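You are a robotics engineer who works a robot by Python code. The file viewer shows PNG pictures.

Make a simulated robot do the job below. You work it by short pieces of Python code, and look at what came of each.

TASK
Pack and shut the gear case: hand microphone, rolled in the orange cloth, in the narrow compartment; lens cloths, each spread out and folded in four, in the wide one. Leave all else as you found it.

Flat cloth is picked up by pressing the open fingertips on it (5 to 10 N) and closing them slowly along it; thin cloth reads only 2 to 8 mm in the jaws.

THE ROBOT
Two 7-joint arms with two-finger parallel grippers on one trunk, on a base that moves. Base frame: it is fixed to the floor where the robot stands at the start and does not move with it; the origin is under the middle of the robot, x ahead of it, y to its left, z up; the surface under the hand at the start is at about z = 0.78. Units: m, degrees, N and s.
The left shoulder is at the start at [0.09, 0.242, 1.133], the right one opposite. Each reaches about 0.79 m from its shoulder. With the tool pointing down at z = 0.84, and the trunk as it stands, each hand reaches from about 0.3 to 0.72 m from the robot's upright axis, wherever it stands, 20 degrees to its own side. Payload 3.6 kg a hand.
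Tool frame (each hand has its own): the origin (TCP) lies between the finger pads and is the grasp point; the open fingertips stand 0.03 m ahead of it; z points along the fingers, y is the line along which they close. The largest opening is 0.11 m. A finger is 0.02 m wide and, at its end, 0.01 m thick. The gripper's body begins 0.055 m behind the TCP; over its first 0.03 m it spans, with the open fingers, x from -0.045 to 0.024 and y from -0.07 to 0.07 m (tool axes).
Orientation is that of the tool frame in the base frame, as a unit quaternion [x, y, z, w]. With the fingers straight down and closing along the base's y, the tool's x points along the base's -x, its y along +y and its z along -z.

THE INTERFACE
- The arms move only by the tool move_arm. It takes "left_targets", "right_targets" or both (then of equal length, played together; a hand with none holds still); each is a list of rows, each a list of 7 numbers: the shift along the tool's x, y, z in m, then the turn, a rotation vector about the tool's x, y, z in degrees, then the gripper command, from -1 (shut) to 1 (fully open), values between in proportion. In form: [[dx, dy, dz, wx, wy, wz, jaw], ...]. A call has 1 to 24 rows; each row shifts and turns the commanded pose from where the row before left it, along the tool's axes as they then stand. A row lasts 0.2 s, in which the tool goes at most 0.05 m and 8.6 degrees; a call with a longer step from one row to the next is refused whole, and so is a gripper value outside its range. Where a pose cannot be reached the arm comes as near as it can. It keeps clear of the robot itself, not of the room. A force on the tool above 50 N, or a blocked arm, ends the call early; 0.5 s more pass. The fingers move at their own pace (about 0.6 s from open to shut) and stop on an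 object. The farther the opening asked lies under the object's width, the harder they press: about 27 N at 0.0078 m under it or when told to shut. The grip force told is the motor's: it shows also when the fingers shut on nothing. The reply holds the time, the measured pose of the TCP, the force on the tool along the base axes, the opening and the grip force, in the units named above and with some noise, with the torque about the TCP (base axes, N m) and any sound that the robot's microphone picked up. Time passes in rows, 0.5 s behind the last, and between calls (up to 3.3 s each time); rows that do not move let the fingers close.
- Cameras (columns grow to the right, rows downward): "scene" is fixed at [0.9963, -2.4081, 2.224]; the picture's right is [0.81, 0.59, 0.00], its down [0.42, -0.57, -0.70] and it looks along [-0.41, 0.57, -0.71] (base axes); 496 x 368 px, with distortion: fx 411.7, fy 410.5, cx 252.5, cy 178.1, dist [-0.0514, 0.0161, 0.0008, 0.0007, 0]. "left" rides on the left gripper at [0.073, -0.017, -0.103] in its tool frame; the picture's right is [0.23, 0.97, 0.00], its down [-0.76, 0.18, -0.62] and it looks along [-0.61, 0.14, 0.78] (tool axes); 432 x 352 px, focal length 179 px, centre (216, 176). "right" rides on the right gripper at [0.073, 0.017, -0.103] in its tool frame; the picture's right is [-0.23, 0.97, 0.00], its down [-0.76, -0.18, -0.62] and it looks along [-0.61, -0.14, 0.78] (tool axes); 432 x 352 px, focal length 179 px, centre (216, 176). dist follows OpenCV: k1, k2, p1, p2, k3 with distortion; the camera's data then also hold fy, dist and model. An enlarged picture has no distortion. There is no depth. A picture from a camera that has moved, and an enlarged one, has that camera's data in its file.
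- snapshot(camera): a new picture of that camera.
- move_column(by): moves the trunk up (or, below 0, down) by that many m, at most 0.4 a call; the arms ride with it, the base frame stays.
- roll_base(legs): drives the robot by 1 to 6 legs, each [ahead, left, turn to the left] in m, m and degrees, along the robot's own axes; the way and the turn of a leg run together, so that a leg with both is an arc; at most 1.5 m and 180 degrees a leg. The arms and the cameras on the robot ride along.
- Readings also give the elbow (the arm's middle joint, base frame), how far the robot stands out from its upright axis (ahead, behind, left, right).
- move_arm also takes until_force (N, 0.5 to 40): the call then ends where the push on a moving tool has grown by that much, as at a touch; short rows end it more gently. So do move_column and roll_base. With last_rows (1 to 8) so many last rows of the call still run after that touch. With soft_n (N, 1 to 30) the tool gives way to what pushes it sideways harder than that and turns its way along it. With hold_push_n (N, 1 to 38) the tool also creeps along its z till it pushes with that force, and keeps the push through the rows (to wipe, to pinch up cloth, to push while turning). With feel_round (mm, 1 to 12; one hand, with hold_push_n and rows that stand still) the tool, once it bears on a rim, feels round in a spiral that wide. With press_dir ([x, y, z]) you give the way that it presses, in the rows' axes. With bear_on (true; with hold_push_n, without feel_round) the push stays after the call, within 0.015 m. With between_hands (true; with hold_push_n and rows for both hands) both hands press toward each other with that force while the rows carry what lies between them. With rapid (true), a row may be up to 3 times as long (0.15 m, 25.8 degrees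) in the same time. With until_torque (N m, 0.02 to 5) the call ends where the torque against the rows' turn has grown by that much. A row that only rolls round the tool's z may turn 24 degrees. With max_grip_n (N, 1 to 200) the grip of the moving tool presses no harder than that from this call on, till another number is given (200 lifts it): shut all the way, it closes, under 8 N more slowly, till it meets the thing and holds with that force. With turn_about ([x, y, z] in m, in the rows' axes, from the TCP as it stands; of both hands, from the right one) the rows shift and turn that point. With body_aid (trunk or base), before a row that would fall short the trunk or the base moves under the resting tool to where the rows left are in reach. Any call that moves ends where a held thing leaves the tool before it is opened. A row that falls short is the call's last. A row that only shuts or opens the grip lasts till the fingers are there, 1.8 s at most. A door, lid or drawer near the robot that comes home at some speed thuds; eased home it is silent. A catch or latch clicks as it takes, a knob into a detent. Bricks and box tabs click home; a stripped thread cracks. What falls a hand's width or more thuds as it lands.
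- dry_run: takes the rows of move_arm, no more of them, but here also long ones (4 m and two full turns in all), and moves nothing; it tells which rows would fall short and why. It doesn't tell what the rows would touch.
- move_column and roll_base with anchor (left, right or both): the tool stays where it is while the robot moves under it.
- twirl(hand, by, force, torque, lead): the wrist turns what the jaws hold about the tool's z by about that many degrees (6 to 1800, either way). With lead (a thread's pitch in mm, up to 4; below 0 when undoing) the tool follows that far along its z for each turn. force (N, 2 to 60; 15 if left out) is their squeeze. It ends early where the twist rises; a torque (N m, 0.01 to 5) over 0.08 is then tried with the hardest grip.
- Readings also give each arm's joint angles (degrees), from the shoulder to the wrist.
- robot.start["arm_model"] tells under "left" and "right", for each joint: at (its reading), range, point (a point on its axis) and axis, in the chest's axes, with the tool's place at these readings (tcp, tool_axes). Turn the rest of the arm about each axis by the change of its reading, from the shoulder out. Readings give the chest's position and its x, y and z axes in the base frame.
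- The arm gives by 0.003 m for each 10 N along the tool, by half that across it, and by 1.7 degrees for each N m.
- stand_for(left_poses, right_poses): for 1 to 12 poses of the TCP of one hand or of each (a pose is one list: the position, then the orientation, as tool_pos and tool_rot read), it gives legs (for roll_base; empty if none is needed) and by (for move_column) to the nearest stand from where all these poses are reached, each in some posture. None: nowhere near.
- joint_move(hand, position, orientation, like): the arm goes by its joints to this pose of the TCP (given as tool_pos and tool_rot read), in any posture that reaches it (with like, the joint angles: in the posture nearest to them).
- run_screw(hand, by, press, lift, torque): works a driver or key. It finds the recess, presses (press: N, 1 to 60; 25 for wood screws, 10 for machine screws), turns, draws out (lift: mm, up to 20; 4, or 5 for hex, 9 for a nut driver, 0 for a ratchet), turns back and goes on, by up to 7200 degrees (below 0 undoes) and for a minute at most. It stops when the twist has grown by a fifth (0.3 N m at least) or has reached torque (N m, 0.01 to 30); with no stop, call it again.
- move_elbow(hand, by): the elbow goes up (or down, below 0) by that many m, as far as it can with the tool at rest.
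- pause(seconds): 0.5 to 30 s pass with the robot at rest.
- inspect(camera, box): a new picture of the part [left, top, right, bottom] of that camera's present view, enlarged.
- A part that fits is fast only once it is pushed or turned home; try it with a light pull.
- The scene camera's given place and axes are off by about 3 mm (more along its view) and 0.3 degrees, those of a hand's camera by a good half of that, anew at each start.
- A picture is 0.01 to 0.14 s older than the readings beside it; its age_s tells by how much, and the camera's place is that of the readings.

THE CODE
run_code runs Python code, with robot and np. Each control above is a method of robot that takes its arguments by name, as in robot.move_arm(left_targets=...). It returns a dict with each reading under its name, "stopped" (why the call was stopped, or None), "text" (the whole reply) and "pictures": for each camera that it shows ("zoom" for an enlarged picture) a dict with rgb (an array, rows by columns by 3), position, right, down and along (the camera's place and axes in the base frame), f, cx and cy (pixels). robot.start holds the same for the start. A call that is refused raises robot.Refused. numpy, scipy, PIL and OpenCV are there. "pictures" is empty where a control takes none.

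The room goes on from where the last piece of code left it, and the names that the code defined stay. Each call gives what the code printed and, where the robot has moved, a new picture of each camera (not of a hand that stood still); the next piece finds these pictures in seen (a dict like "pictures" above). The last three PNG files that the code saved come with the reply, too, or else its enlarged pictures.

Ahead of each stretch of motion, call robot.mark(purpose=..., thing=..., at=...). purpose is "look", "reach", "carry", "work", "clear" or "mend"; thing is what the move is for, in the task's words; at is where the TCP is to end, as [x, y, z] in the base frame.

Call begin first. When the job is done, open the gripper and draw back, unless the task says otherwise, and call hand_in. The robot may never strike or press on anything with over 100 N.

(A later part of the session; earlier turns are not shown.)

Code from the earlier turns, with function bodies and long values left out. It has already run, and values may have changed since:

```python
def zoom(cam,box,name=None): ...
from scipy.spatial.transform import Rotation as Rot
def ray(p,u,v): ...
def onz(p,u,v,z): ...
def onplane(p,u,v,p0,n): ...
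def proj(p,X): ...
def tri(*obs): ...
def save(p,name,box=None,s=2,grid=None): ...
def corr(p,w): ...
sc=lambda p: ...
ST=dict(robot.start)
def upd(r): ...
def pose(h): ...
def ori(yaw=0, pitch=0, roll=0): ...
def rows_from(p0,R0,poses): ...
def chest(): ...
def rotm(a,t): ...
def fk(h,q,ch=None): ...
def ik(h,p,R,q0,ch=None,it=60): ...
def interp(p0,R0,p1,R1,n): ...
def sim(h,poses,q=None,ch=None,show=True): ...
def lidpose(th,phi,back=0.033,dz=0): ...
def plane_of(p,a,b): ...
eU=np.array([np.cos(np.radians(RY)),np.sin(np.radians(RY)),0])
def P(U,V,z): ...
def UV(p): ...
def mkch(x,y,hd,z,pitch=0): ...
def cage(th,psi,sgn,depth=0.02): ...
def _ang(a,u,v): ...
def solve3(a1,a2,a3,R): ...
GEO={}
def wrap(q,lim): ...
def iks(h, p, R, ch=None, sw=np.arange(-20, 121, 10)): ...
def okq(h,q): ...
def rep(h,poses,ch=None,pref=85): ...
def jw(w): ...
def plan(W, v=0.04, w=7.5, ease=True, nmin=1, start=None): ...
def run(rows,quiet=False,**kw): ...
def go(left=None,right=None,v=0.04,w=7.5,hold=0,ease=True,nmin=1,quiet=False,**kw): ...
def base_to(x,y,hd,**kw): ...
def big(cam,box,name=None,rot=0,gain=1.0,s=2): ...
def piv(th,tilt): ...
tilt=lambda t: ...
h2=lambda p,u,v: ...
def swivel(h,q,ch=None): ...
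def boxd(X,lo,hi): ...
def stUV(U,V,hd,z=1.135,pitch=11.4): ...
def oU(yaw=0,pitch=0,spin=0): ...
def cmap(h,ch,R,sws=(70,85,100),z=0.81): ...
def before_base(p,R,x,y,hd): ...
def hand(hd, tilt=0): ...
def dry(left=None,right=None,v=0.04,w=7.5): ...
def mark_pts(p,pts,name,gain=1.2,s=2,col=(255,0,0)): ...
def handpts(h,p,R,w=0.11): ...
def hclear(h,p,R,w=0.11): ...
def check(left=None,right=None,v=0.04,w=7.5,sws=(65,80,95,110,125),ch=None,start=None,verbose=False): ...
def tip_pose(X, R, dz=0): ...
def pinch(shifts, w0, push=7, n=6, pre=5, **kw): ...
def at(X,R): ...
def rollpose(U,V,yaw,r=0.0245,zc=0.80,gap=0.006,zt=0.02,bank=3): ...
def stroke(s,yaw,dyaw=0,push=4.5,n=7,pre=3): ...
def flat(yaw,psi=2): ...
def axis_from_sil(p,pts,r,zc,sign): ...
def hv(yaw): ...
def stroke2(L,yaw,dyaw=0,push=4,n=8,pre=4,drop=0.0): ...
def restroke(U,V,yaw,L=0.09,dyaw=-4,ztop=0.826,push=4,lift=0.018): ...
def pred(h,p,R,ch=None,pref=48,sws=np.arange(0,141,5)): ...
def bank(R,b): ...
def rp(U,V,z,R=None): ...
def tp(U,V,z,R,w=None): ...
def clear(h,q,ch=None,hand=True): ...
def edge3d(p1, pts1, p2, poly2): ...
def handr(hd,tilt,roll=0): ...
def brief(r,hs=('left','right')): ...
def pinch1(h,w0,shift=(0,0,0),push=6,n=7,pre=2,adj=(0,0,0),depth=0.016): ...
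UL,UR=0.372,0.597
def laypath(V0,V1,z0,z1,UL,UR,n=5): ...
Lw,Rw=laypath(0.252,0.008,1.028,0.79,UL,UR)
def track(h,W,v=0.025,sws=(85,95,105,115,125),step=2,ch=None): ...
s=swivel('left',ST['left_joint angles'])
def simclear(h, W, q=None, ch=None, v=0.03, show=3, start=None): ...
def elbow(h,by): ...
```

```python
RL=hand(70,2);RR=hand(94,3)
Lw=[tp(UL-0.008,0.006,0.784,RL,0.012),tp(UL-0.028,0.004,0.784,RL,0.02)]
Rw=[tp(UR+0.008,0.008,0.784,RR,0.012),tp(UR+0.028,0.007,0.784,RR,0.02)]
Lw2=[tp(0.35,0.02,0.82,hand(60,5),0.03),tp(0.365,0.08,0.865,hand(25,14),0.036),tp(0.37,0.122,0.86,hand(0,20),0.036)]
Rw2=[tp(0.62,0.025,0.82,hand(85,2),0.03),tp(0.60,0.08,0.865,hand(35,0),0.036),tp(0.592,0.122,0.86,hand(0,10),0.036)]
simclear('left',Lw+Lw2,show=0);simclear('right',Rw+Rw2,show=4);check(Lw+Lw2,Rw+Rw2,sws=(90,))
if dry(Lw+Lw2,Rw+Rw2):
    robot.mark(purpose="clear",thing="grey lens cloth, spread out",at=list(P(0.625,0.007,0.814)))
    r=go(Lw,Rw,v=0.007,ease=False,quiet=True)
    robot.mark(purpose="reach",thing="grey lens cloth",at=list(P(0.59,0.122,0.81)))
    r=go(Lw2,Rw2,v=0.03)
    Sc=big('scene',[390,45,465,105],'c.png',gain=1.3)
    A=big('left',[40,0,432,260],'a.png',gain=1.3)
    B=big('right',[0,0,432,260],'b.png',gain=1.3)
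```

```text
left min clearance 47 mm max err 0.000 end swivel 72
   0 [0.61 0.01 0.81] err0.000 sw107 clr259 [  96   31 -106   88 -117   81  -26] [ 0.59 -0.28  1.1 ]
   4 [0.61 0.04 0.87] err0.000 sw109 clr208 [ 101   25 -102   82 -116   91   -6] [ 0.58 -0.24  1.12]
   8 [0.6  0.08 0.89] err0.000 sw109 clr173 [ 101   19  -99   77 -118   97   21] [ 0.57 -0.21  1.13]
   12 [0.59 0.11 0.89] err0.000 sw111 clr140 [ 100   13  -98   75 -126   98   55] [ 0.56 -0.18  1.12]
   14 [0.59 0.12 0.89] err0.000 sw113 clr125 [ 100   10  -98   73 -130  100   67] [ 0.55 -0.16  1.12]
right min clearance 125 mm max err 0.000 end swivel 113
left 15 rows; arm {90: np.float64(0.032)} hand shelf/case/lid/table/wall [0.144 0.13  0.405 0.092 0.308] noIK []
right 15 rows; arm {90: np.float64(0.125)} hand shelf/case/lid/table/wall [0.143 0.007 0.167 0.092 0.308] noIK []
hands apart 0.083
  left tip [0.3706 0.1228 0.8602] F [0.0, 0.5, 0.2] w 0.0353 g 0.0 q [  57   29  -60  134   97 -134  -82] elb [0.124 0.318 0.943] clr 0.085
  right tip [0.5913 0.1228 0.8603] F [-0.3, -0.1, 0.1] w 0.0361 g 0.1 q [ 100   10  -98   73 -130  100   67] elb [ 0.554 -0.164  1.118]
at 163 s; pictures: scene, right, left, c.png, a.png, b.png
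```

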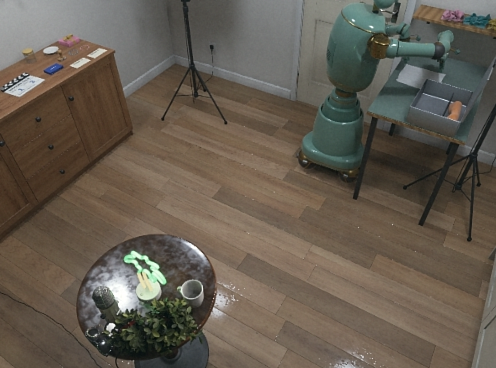

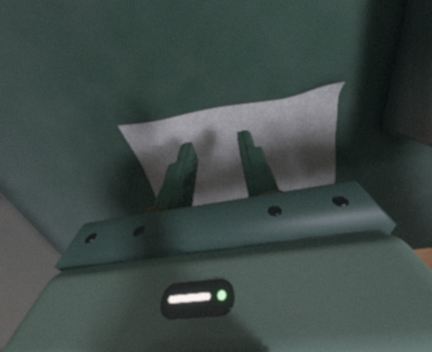

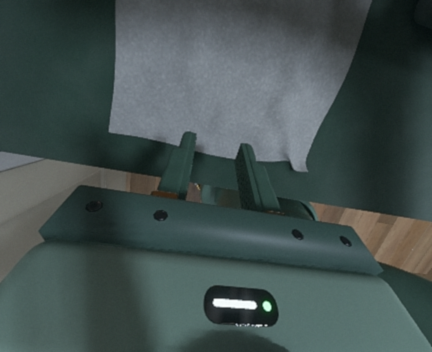

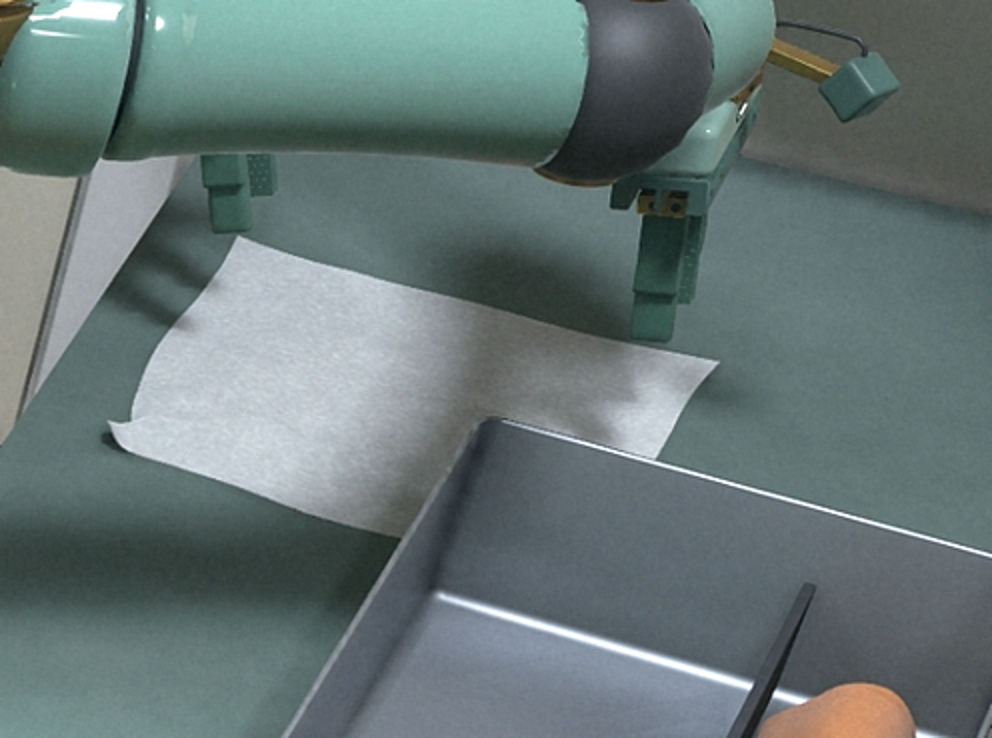

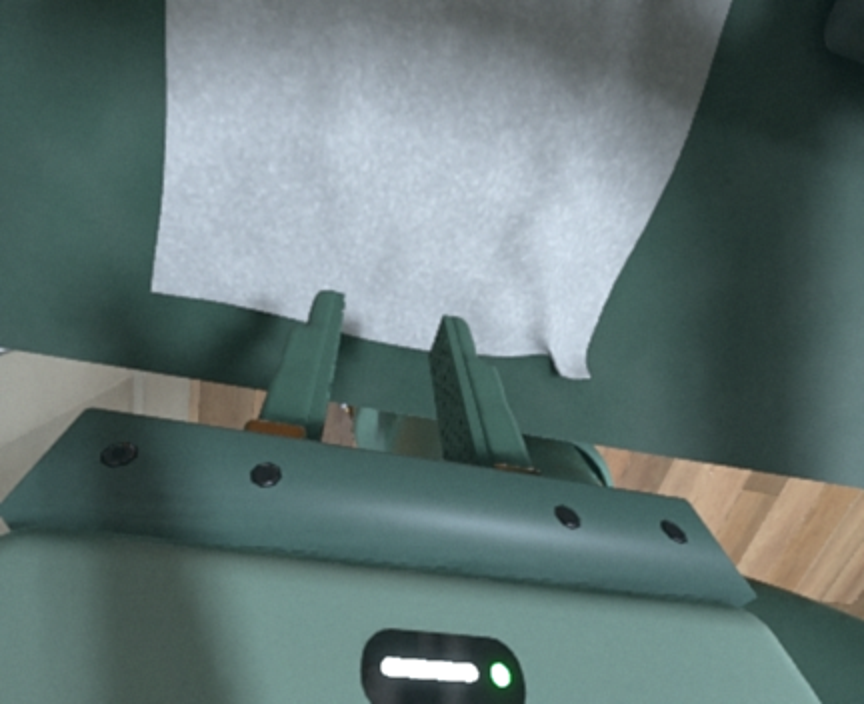

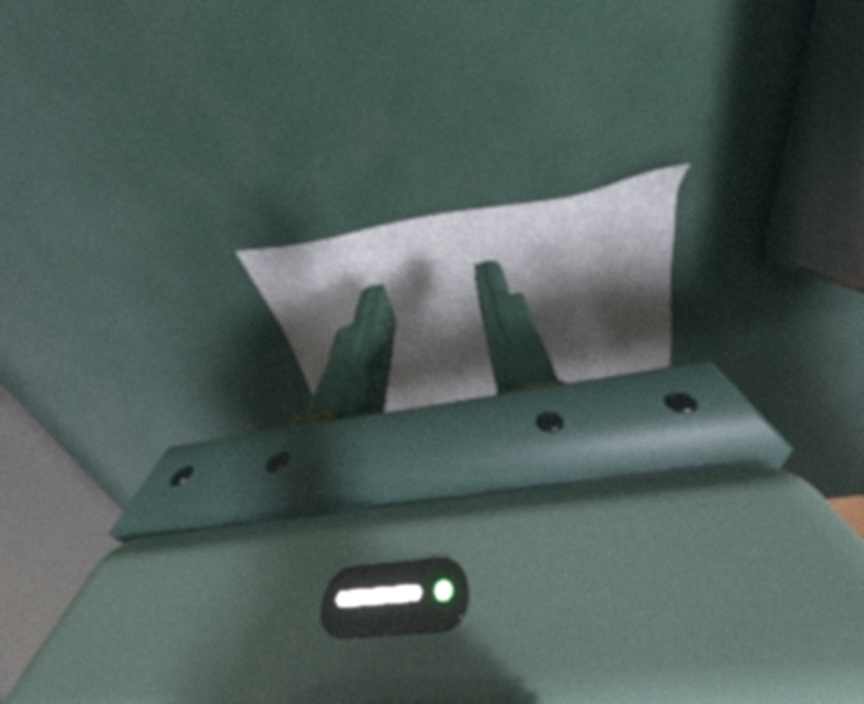

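```python
ZT=0.778
cl=[UV(onz(*h2(A,u,v),ZT)) for u,v in[(152,291),(587,365),(400,345)]];cr=[UV(onz(*h2(B,u,v),ZT)) for u,v in[(236,252),(688,165),(470,208)]]
print(cl,cr)
print('sides L',[UV(onz(*h2(A,u,v),ZT)) for u,v in[(165,180),(167,5),(620,270),(680,160),(730,5)]])
print('sides R',[UV(onz(*h2(B,u,v),ZT)) for u,v in[(275,315),(310,390),(677,220),(671,350)]])
print('scene',[UV(onz(*h2(Sc,u,v),ZT)) for u,v in[(238,237),(719,363),(128,450),(400,538)]])
```

```text
[array([0.3484, 0.2462, 0.778 ]), array([ 0.3568, -0.0174,  0.778 ]), array([0.3458, 0.1038, 0.778 ])] [array([0.6181, 0.2487, 0.778 ]), array([ 0.605 , -0.0216,  0.778 ]), array([0.6103, 0.0986, 0.778 ])]
sides L [array([0.406 , 0.2415, 0.778 ]), array([0.4786, 0.2433, 0.778 ]), array([ 0.416 , -0.0149,  0.778 ]), array([ 0.4774, -0.0247,  0.778 ]), array([ 0.5453, -0.0187,  0.778 ])]
sides R [array([0.5723, 0.2431, 0.778 ]), array([0.5078, 0.2438, 0.778 ]), array([ 0.5764, -0.0183,  0.778 ]), array([ 0.4868, -0.0216,  0.778 ])]
scene [array([0.3485, 0.2472, 0.778 ]), array([0.6183, 0.2425, 0.778 ]), array([ 0.3629, -0.0085,  0.778 ]), array([ 0.5135, -0.0222,  0.778 ])]
at 163 s; pictures: none, as the robot has not moved
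```

```python
R15=hand(0,15)
def pinch2(w0,push=6.5,n=7,pre=4,hs=('left','right')):
    _,R=pose(hs[0])
    rows=[[0,0,0,0,0,0,jw(w0)]]*pre+[[0,0,0,0,0,0,jw(w0*(1-(k+1)/n))] for k in range(n)]+[[0,0,0,0,0,0,-1]]*2
    return run({h:[list(x) for x in rows] for h in hs},hold_push_n=push,press_dir=[float(x) for x in R.inv().apply([0,0,-1])])
gL=P(0.365,0.114,0.778);gR=P(0.583,0.113,0.779)
Lw=[(tip_pose(gL,R15,0.02),R15,jw(0.038)),(tip_pose(gL,R15,0.003),R15,jw(0.038))]
Rw=[(tip_pose(gR,R15,0.02),R15,jw(0.038)),(tip_pose(gR,R15,0.003),R15,jw(0.038))]
if dry(Lw,Rw):
    r=go(Lw,Rw,v=0.022)
    r=pinch2(0.038)
    A=big('left',[40,0,432,260],'a.png',gain=1.5)
    B=big('right',[0,0,432,260],'b.png',gain=1.5)
    Sc=big('scene',[390,45,465,105],'c.png',gain=1.3)
```

```text
left tip [0.3739 0.113  0.7832] F [-0.3, -0.3, 0.2] w 0.0375 g 0.0 q [  46   26  -60  125   82 -128  -94] elb [0.104 0.284 0.9  ] clr 0.129
  right tip [0.5928 0.1121 0.7837] F [-0.5, -0.2, -0.1] w 0.0372 g 0.0 q [  92   10 -102   75 -138   92   76] elb [ 0.55  -0.168  1.075] 
  left tip [0.3736 0.1126 0.781 ] F [0.8, -1.2, 5.8] w 0.002 g 26.9 q [  46   26  -60  125   81 -126  -96] elb [0.1   0.284 0.898] clr 0.131
  right tip [0.5922 0.1122 0.7805] F [-0.6, -1.4, 5.5] w 0.002 g 27.1 q [  92   10 -102   74 -138   92   75] elb [ 0.548 -0.165  1.074]
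at 169 s; pictures: scene, right, left, a.png, b.png, c.png
```

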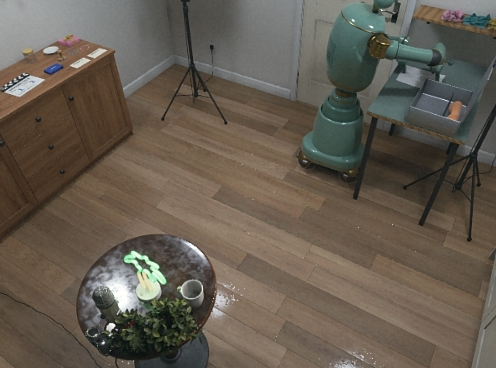

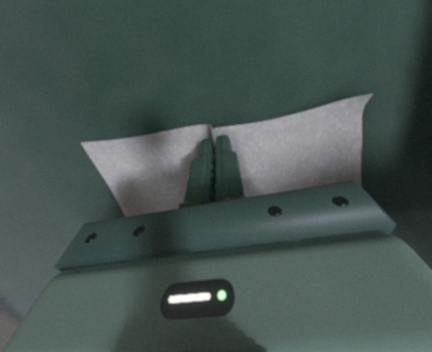

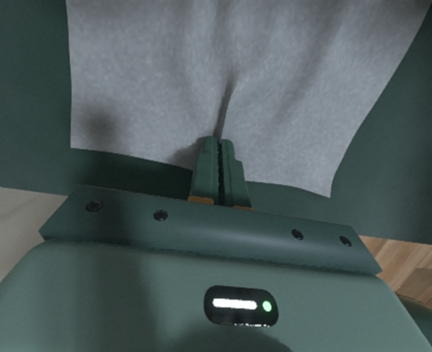

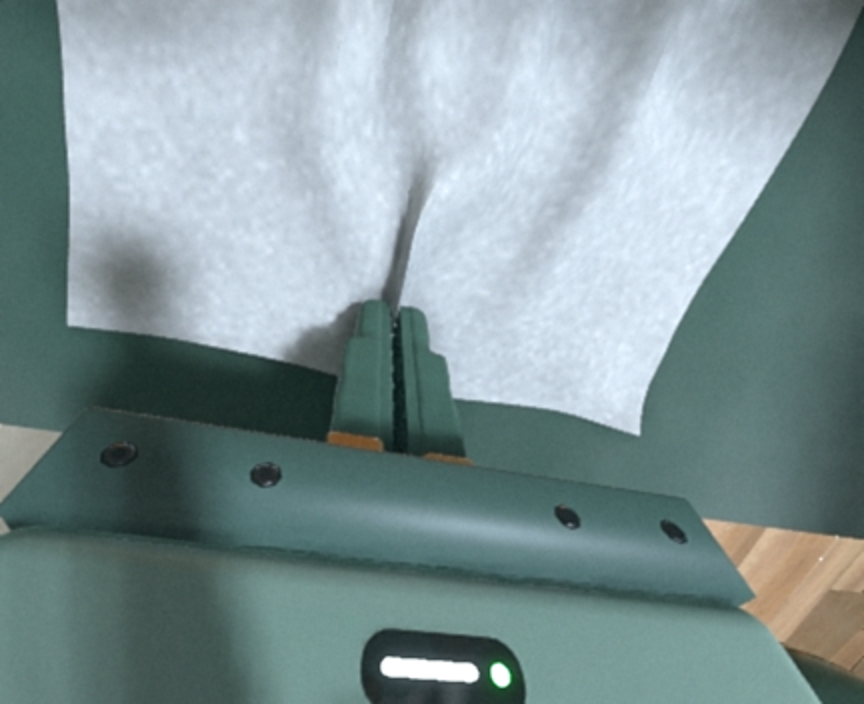

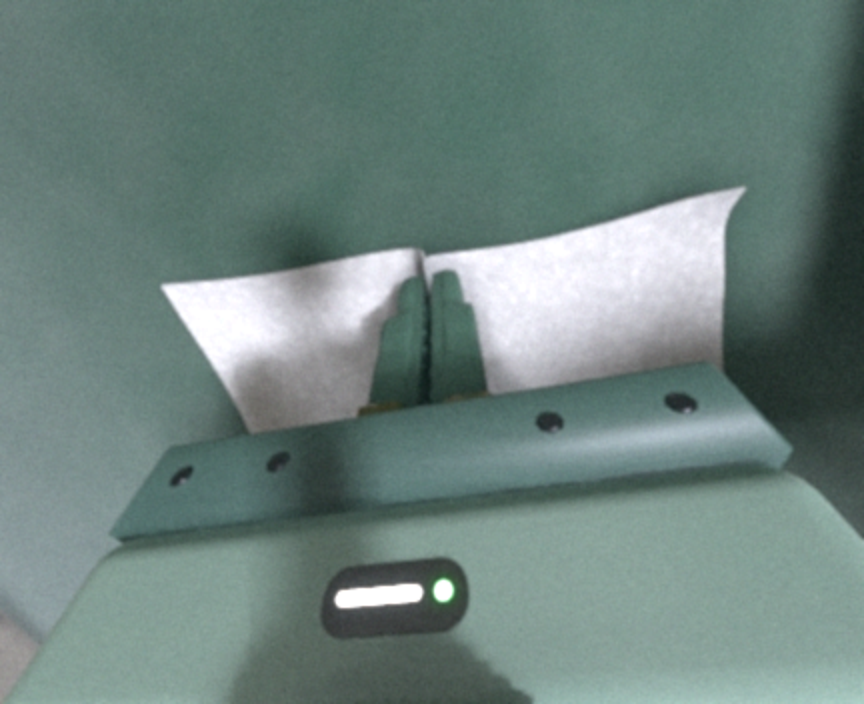

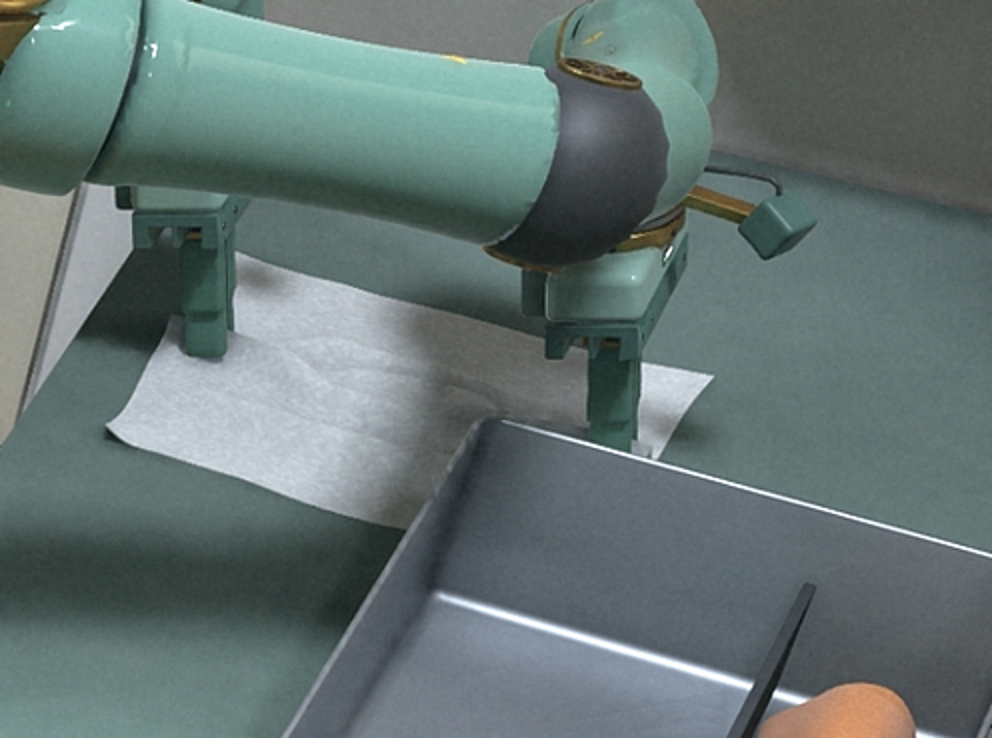

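```python
print([UV(onz(*h2(A,u,v),ZT))[1]-0.1126 for u,v in[(68,324),(640,425)]],[UV(onz(*h2(B,u,v),ZT))[1]-0.1122 for u,v in[(162,286),(735,195)]])
def lean(R,b): return Rot.from_rotvec(eU*np.radians(b))*R   # b>0: fingers point toward +V, body leans to -V
print(lean(hand(0,0),20).apply([0,0,1]))
def fold1_paths(UL,UR,V0,H=0.118,Vtop=0.185):
    z0=0.778
    pts=[(V0+0.012,z0+0.04,2),(V0+0.04,z0+0.09,7),(Vtop,z0+H+0.012,12)]
    pts2=[(Vtop-0.022,z0+H-0.004,14),(Vtop-0.065,z0+H*0.62,20),(Vtop-0.105,z0+H*0.28,25),(Vtop-H-0.012,z0+0.014,28)]
    f=lambda U,t,L:[tp(U,V,z,lean(hand(0,t),b),0) for V,z,b in L]
    return (f(UL,15,pts),f(UR,12,pts)),(f(UL,15,pts2),f(UR,10,pts2))
(La,Ra),(Lb,Rb)=fold1_paths(0.3725,0.5935,0.1124)
simclear('left',La+Lb,show=3);simclear('right',Ra+Rb,show=3);check(La+Lb,Ra+Rb,sws=(90,));print(dry(La+Lb,Ra+Rb))
```

```text
[np.float64(0.11677370981178928), np.float64(-0.12431664309382366)] [np.float64(0.11821947425745158), np.float64(-0.11739476064389612)]
[-0.0304  0.3407 -0.9397]
   0 [0.37 0.12 0.82] err0.000 sw66 clr120 [  48   26  -61  126   85 -130  -92] [0.11 0.29 0.91]
   3 [0.36 0.15 0.91] err0.000 sw82 clr48 [  70   31  -67  130  107 -138  -78] [0.14 0.34 0.99]
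   6 [0.36 0.14 0.91] err0.000 sw97 clr39 [  82   28  -82  130  108 -138  -68] [0.18 0.34 1.04]
   9 [0.36 0.08 0.84] err0.000 sw111 clr18 [  85   11 -101  123  102 -138  -52] [0.24 0.28 1.04]
   11 [0.36 0.04 0.82] err0.000 sw118 clr26 [  85    1 -109  117  102 -138  -46] [0.27 0.24 1.03]
left min clearance 18 mm max err 0.000 end swivel 118
   0 [0.59 0.12 0.82] err0.000 sw112 clr146 [  93   10 -101   74 -137   93   74] [ 0.55 -0.17  1.08]
   3 [0.59 0.15 0.91] err0.000 sw110 clr118 [  99    9  -94   72 -132   94   71] [ 0.55 -0.16  1.12]
   6 [0.59 0.14 0.91] err0.000 sw103 clr158 [  96   17  -90   82 -133   88   76] [ 0.57 -0.2   1.1 ]
   9 [0.59 0.08 0.85] err0.000 sw95 clr253 [  85   32  -89   99 -142   75   86] [ 0.58 -0.29  1.05]
   11 [0.59 0.04 0.82] err0.000 sw91 clr306 [  78   40  -88  105 -146   67   89] [ 0.57 -0.33  1.03]
right min clearance 107 mm max err 0.000 end swivel 91
left 10 rows; arm {90: np.float64(0.027)} hand shelf/case/lid/table/wall [0.086 0.122 9.    0.046 0.266] noIK [7, 8, 9]
right 10 rows; arm {90: np.float64(0.108)} hand shelf/case/lid/table/wall [0.086 0.011 9.    0.051 0.267] noIK []
hands apart 0.061
True
at 169 s; pictures: scene
```

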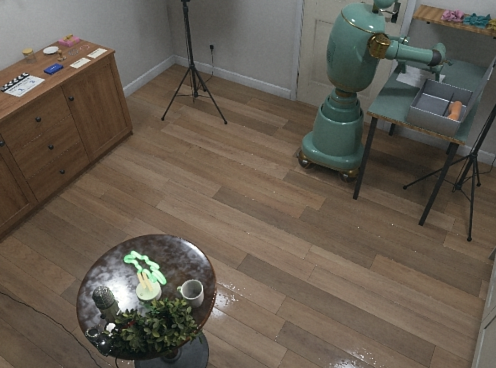

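```python
def fold1_paths(UL,UR,V0,H=0.118,Vtop=0.195):
    z0=0.778
    pts=[(V0+0.012,z0+0.04,0.1),(V0+0.045,z0+0.09,0.35),(Vtop,z0+H+0.012,0.55)]
    pts2=[(Vtop-0.022,z0+H-0.004,0.62),(Vtop-0.065,z0+H*0.62,0.8),(Vtop-0.105,z0+H*0.28,0.93),(Vtop-H-0.012,z0+0.014,1)]
    f=lambda U,t,L,bm:[tp(U,V,z,lean(hand(0,t),b*bm),0) for V,z,b in L]
    return (f(UL,15,pts,13),f(UR,12,pts,22)),(f(UL,15,pts2,13),f(UR,10,pts2,22))
(La,Ra),(Lb,Rb)=fold1_paths(0.3725,0.5935,0.1124)
simclear('left',La+Lb,show=0);check(La+Lb,Ra+Rb,sws=(90,))
robot.mark(purpose="work",thing="grey lens cloth, first fold",at=list(Rb[-1][0]))
if dry(La+Lb,Ra+Rb):
    r=go(La,Ra,v=0.022,hold=2)
    Sc=big('scene',[390,35,465,100],'c.png',gain=1.3)
    A=big('left',[100,0,400,220],'a.png',gain=1.5)
    B=big('right',[80,40,340,220],'b.png',gain=1.5)
```

```text
left min clearance 33 mm max err 0.000 end swivel 90
left 10 rows; arm {90: np.float64(0.016)} hand shelf/case/lid/table/wall [0.073 0.153 9.    0.07  0.253] noIK []
right 10 rows; arm {90: np.float64(0.102)} hand shelf/case/lid/table/wall [0.08  0.029 9.    0.061 0.261] noIK []
hands apart 0.061
  left tip [0.3742 0.1955 0.9059] F [-0.3, 0.0, 0.1] w 0.002 g 27.0 q [  72   35  -60  129  115 -140  -82] elb [0.129 0.358 1.009] clr 0.028
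  right tip [0.5938 0.1952 0.9053] F [-0.1, -0.1, 0.1] w 0.002 g 27.1 q [ 101    5  -92   66 -131   92   70] elb [ 0.54  -0.14   1.125]
at 173 s; pictures: scene, right, left, c.png, a.png, b.png
```

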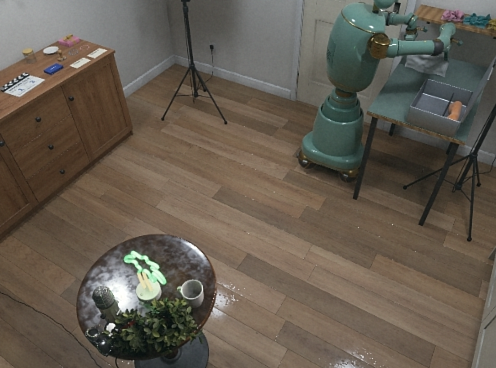

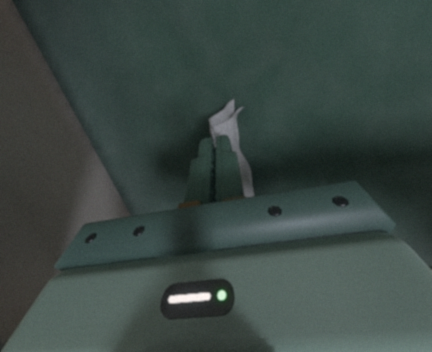

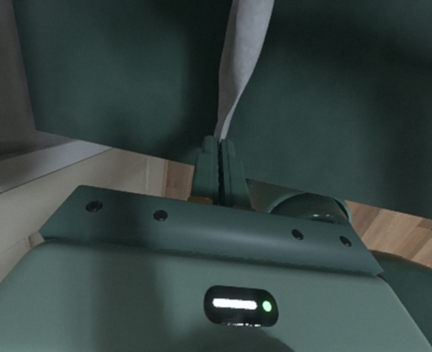

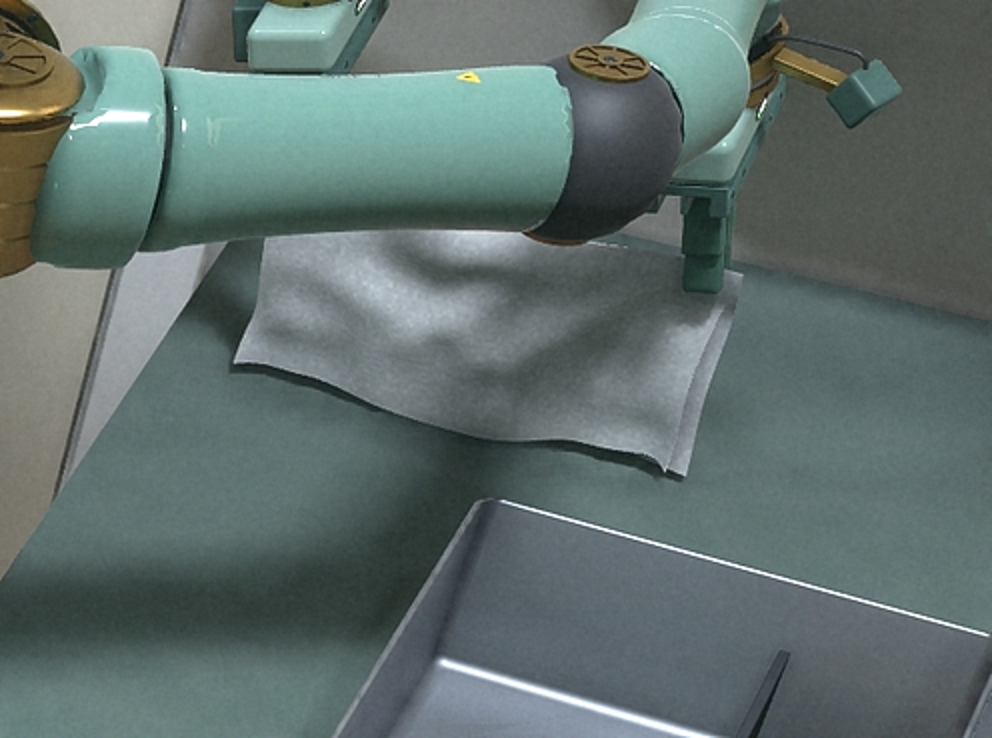

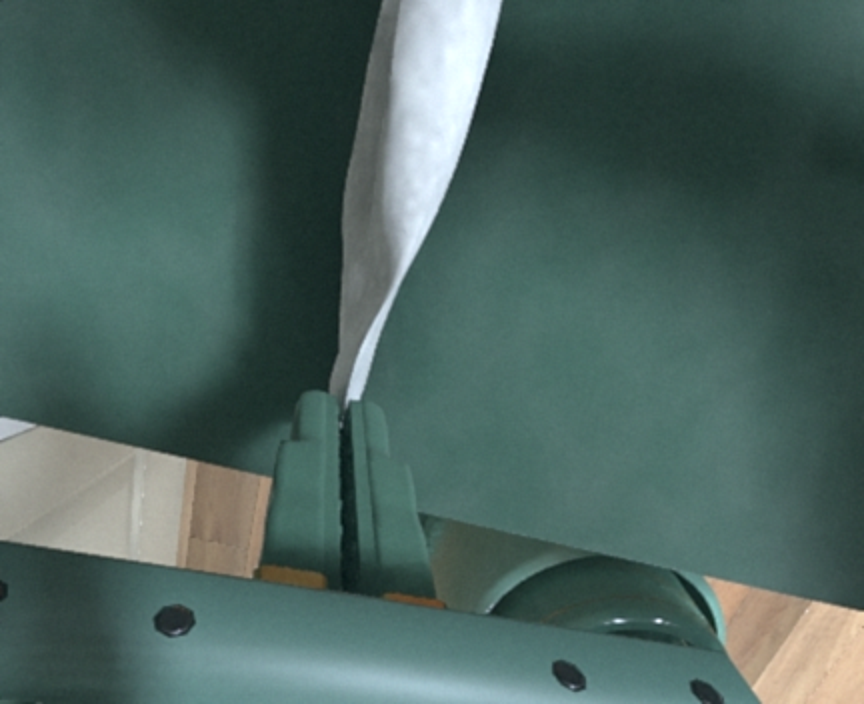

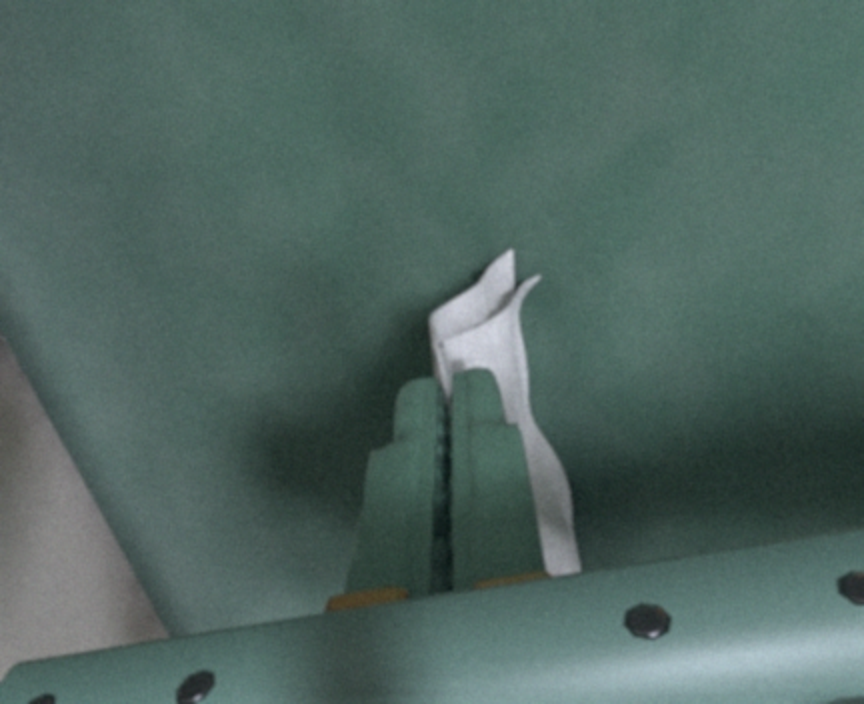

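```python
def fold1_lay(UL,UR,Vtop,ztop):
    L=[(Vtop-0.03,ztop-0.019,0.62),(Vtop-0.072,ztop-0.055,0.8),(Vtop-0.11,ztop-0.09,0.93),(Vtop-0.137,0.792,1)]
    f=lambda U,t,bm:[tp(U,V,z,lean(hand(0,t),b*bm),0) for V,z,b in L]
    g=lambda U,t,bm:[tp(U,Vtop-0.141,0.791,lean(hand(0,t),bm),0.012),tp(U,Vtop-0.16,0.792,lean(hand(0,t),bm*0.8),0.016)]
    return (f(UL,15,13),f(UR,10,20)),(g(UL,15,13),g(UR,10,20))
(Lb,Rb),(Lc,Rc_)=fold1_lay(0.3725,0.5945,0.195,0.906)
simclear('left',Lb+Lc,show=0);check(Lb+Lc,Rb+Rc_,sws=(90,))
if dry(Lb+Lc,Rb+Rc_):
    r=go(Lb,Rb,v=0.016,hold=1)
    Sc=big('scene',[390,45,465,105],'c.png',gain=1.3)
    A=big('left',[0,0,400,260],'a.png',gain=1.5)
    B=big('right',[0,40,340,260],'b.png',gain=1.5)
```

```text
left min clearance 34 mm max err 0.000 end swivel 91
left 7 rows; arm {90: np.float64(0.02)} hand shelf/case/lid/table/wall [0.082 0.138 9.    0.069 0.26 ] noIK []
right 7 rows; arm {90: np.float64(0.113)} hand shelf/case/lid/table/wall [0.088 0.008 0.212 0.064 0.268] noIK []
hands apart 0.067
  left tip [0.3721 0.058  0.7914] F [-0.1, 0.2, 0.4] w 0.002 g 26.5 q [  64   14  -86  123   91 -142  -62] elb [0.195 0.268 0.945] clr 0.116
  right tip [0.5942 0.0574 0.7925] F [-0.3, 0.0, 0.1] w 0.002 g 27.3 q [  83   35  -91  101 -143   76   85] elb [ 0.58  -0.302  1.047]
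at 180 s; pictures: scene, right, left, c.png, a.png, b.png
```

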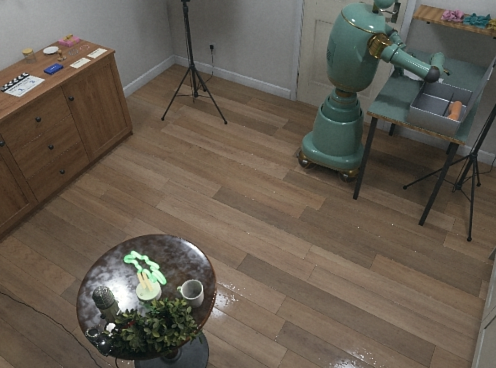

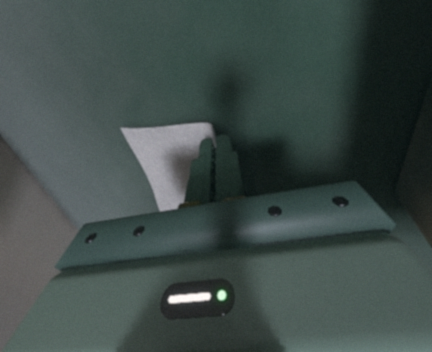

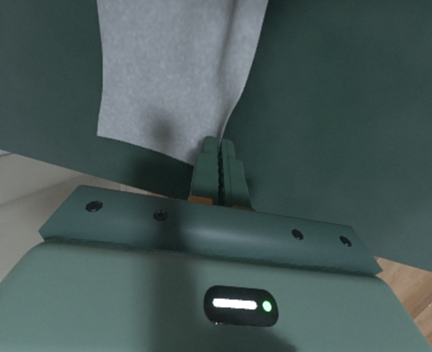

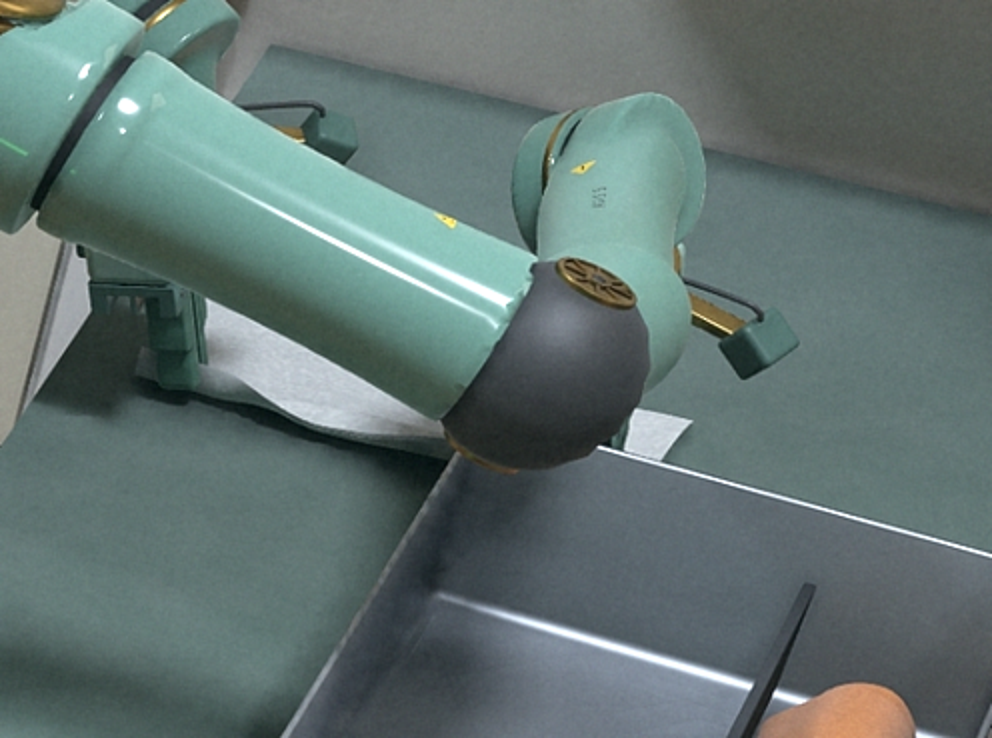

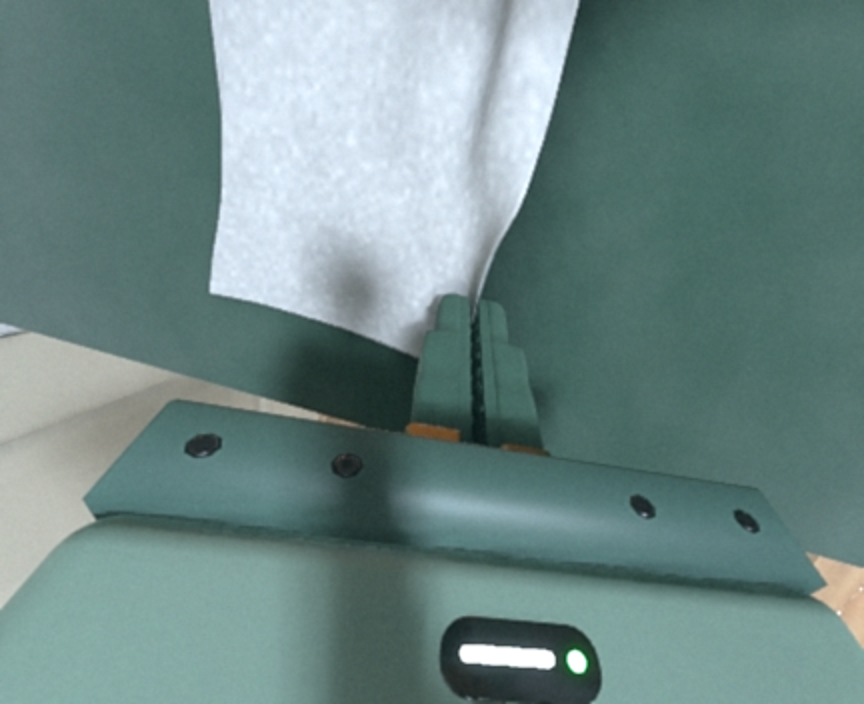

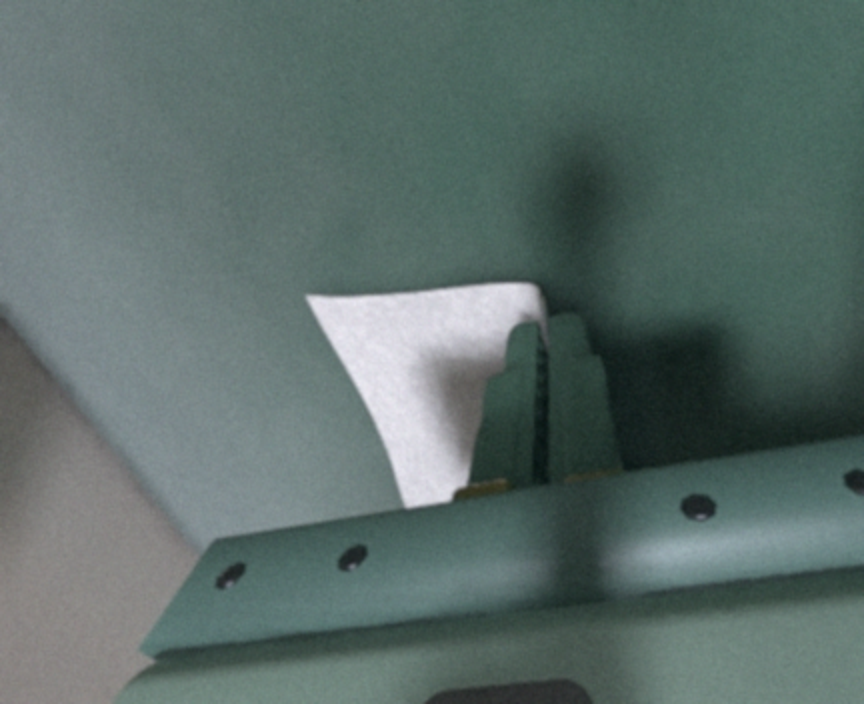

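```python
r=go(Lc,Rc_,v=0.007,ease=False,quiet=True)
robot.mark(purpose="reach",thing="grey lens cloth",at=list(P(0.478,0.106,0.81)))
Lw=[tp(0.37,0.036,0.815,lean(hand(0,15),9),0.02),tp(0.355,0.11,0.87,hand(3,20),0.028),tp(0.33,0.19,0.90,hand(5,24),0.032)]
Rw=[tp(0.592,0.04,0.815,lean(hand(0,9),14),0.02),tp(0.55,0.07,0.86,lean(hand(40,2),8),0.035),tp(0.485,0.10,0.86,hand(88,13),0.048)]
simclear('left',Lw,show=0);simclear('right',Rw,show=0);check(Lw,Rw,sws=(90,))
if dry(Lw,Rw):
    r=go(Lw,Rw,v=0.03)
    Sc=big('scene',[390,50,460,100],'c.png',gain=1.3)
    A=big('left',[100,0,432,220],'a.png',gain=1.5)
    B=big('right',[40,0,400,240],'b.png',gain=1.5)
```

```text
left min clearance 15 mm max err 0.000 end swivel 74
right min clearance 197 mm max err 0.000 end swivel 116
left 14 rows; arm {90: np.float64(-0.003)} hand shelf/case/lid/table/wall [0.07  0.148 9.    0.095 0.241] noIK []
right 14 rows; arm {90: np.float64(0.197)} hand shelf/case/lid/table/wall [0.145 0.021 9.    0.094 0.335] noIK []
hands apart 0.073
  left tip [0.3306 0.1904 0.8996] F [-0.4, -0.3, -0.1] w 0.0311 g 0.1 q [  60   48  -53  143   98 -122  -88] elb [0.048 0.372 0.994] clr 0.019
  right tip [0.4848 0.1001 0.8597] F [-0.2, -0.3, 0.0] w 0.0479 g 0.0 q [ 102   21 -101  103 -122   81    6] elb [ 0.577 -0.218  1.127]
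at 185 s; pictures: scene, right, left, c.png, a.png, b.png
```

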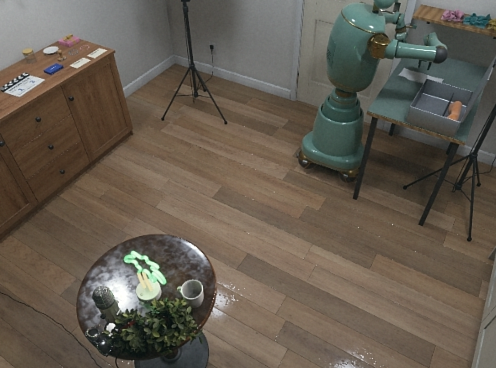

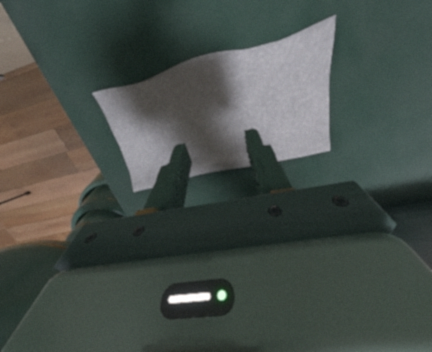

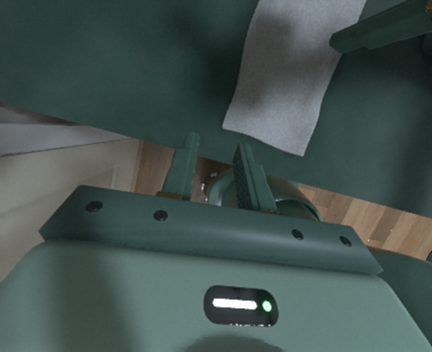

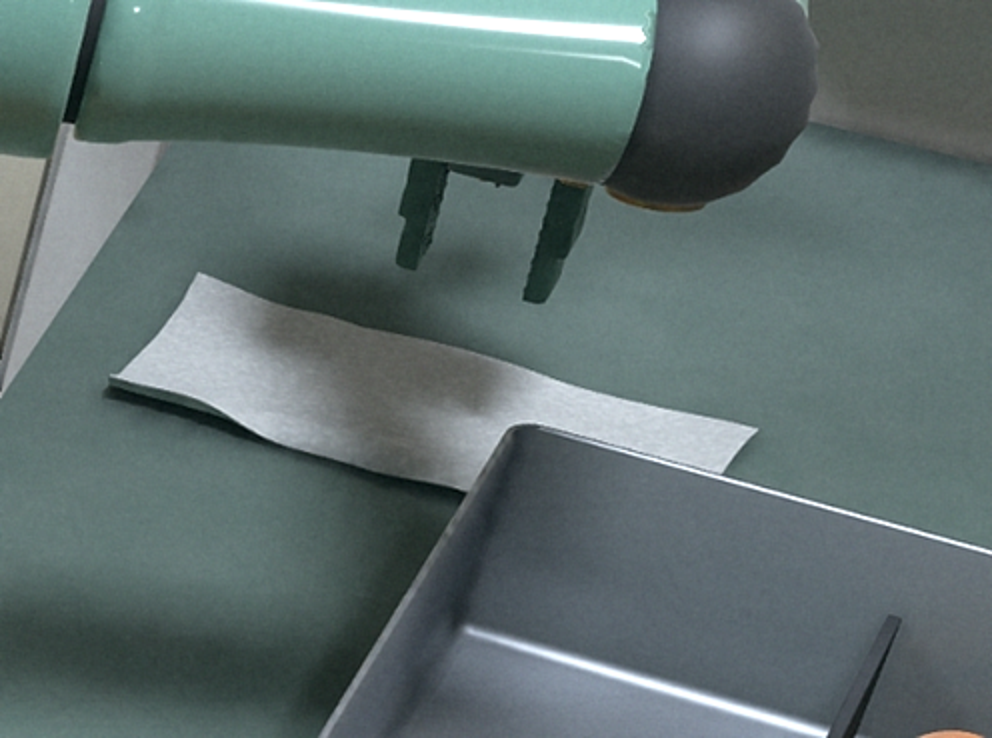

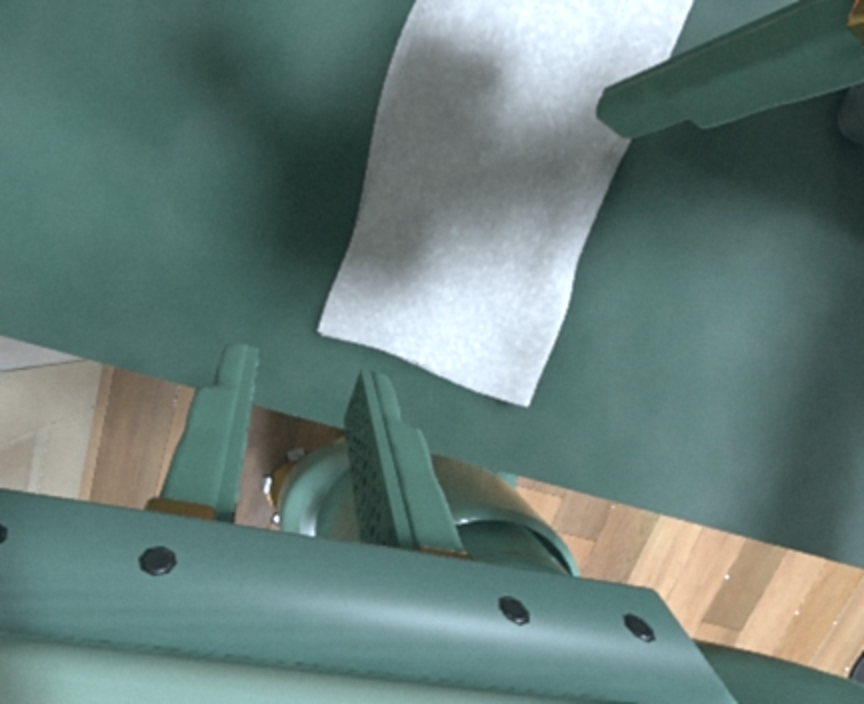

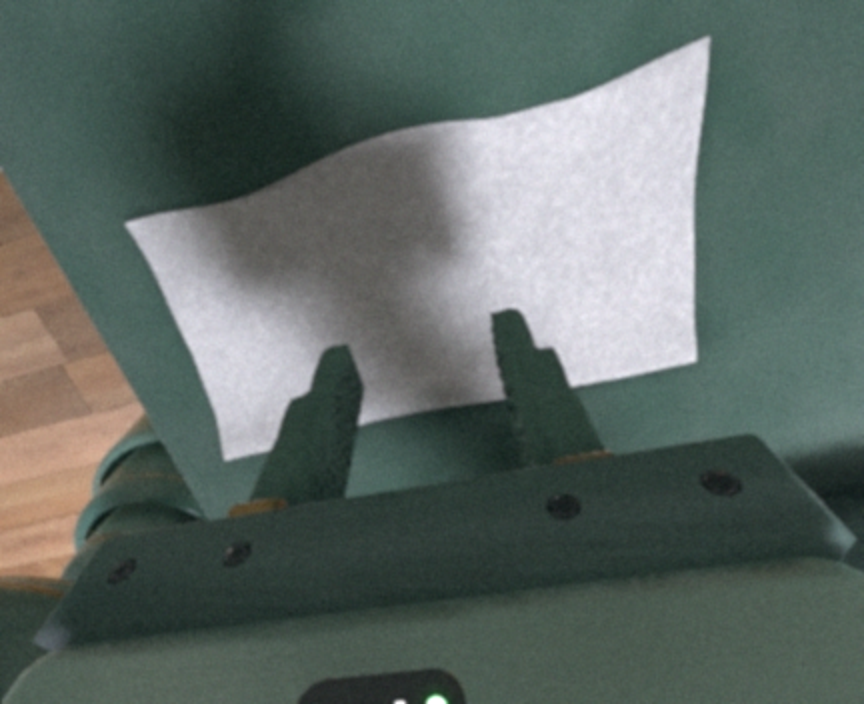

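```python
cs=np.array([UV(onz(*h2(B,u,v),0.781)) for u,v in[(125,222),(710,37),(696,361),(225,460),(450,122),(430,411)]]);print(cs)
A2=big('left',[205,0,330,165],'a.png',gain=1.8)
S2=big('scene',[403,64,445,90],'c.png',gain=1.5)
print(edge3d(B,[(125,222),(235,198),(350,145),(450,122),(560,100)],Sc,[(200,273),(270,300),(360,325),(450,345),(580,388),(680,412)]))
```

```text
[[0.3502 0.1775 0.781 ]
 [0.6191 0.1757 0.781 ]
 [0.615  0.0392 0.781 ]
 [0.3375 0.0411 0.781 ]
 [0.5133 0.1754 0.781 ]
 [0.4708 0.0438 0.781 ]]
[[0.3508 0.1773 0.7816 0.0002]
 [0.4068 0.1733 0.7785 0.0003]
 [0.4673 0.1796 0.7761 0.0002]
 [0.5133 0.1763 0.7753 0.0003]
 [0.5607 0.1713 0.7767 0.0003]]
at 185 s; pictures: a.png, c.png
```

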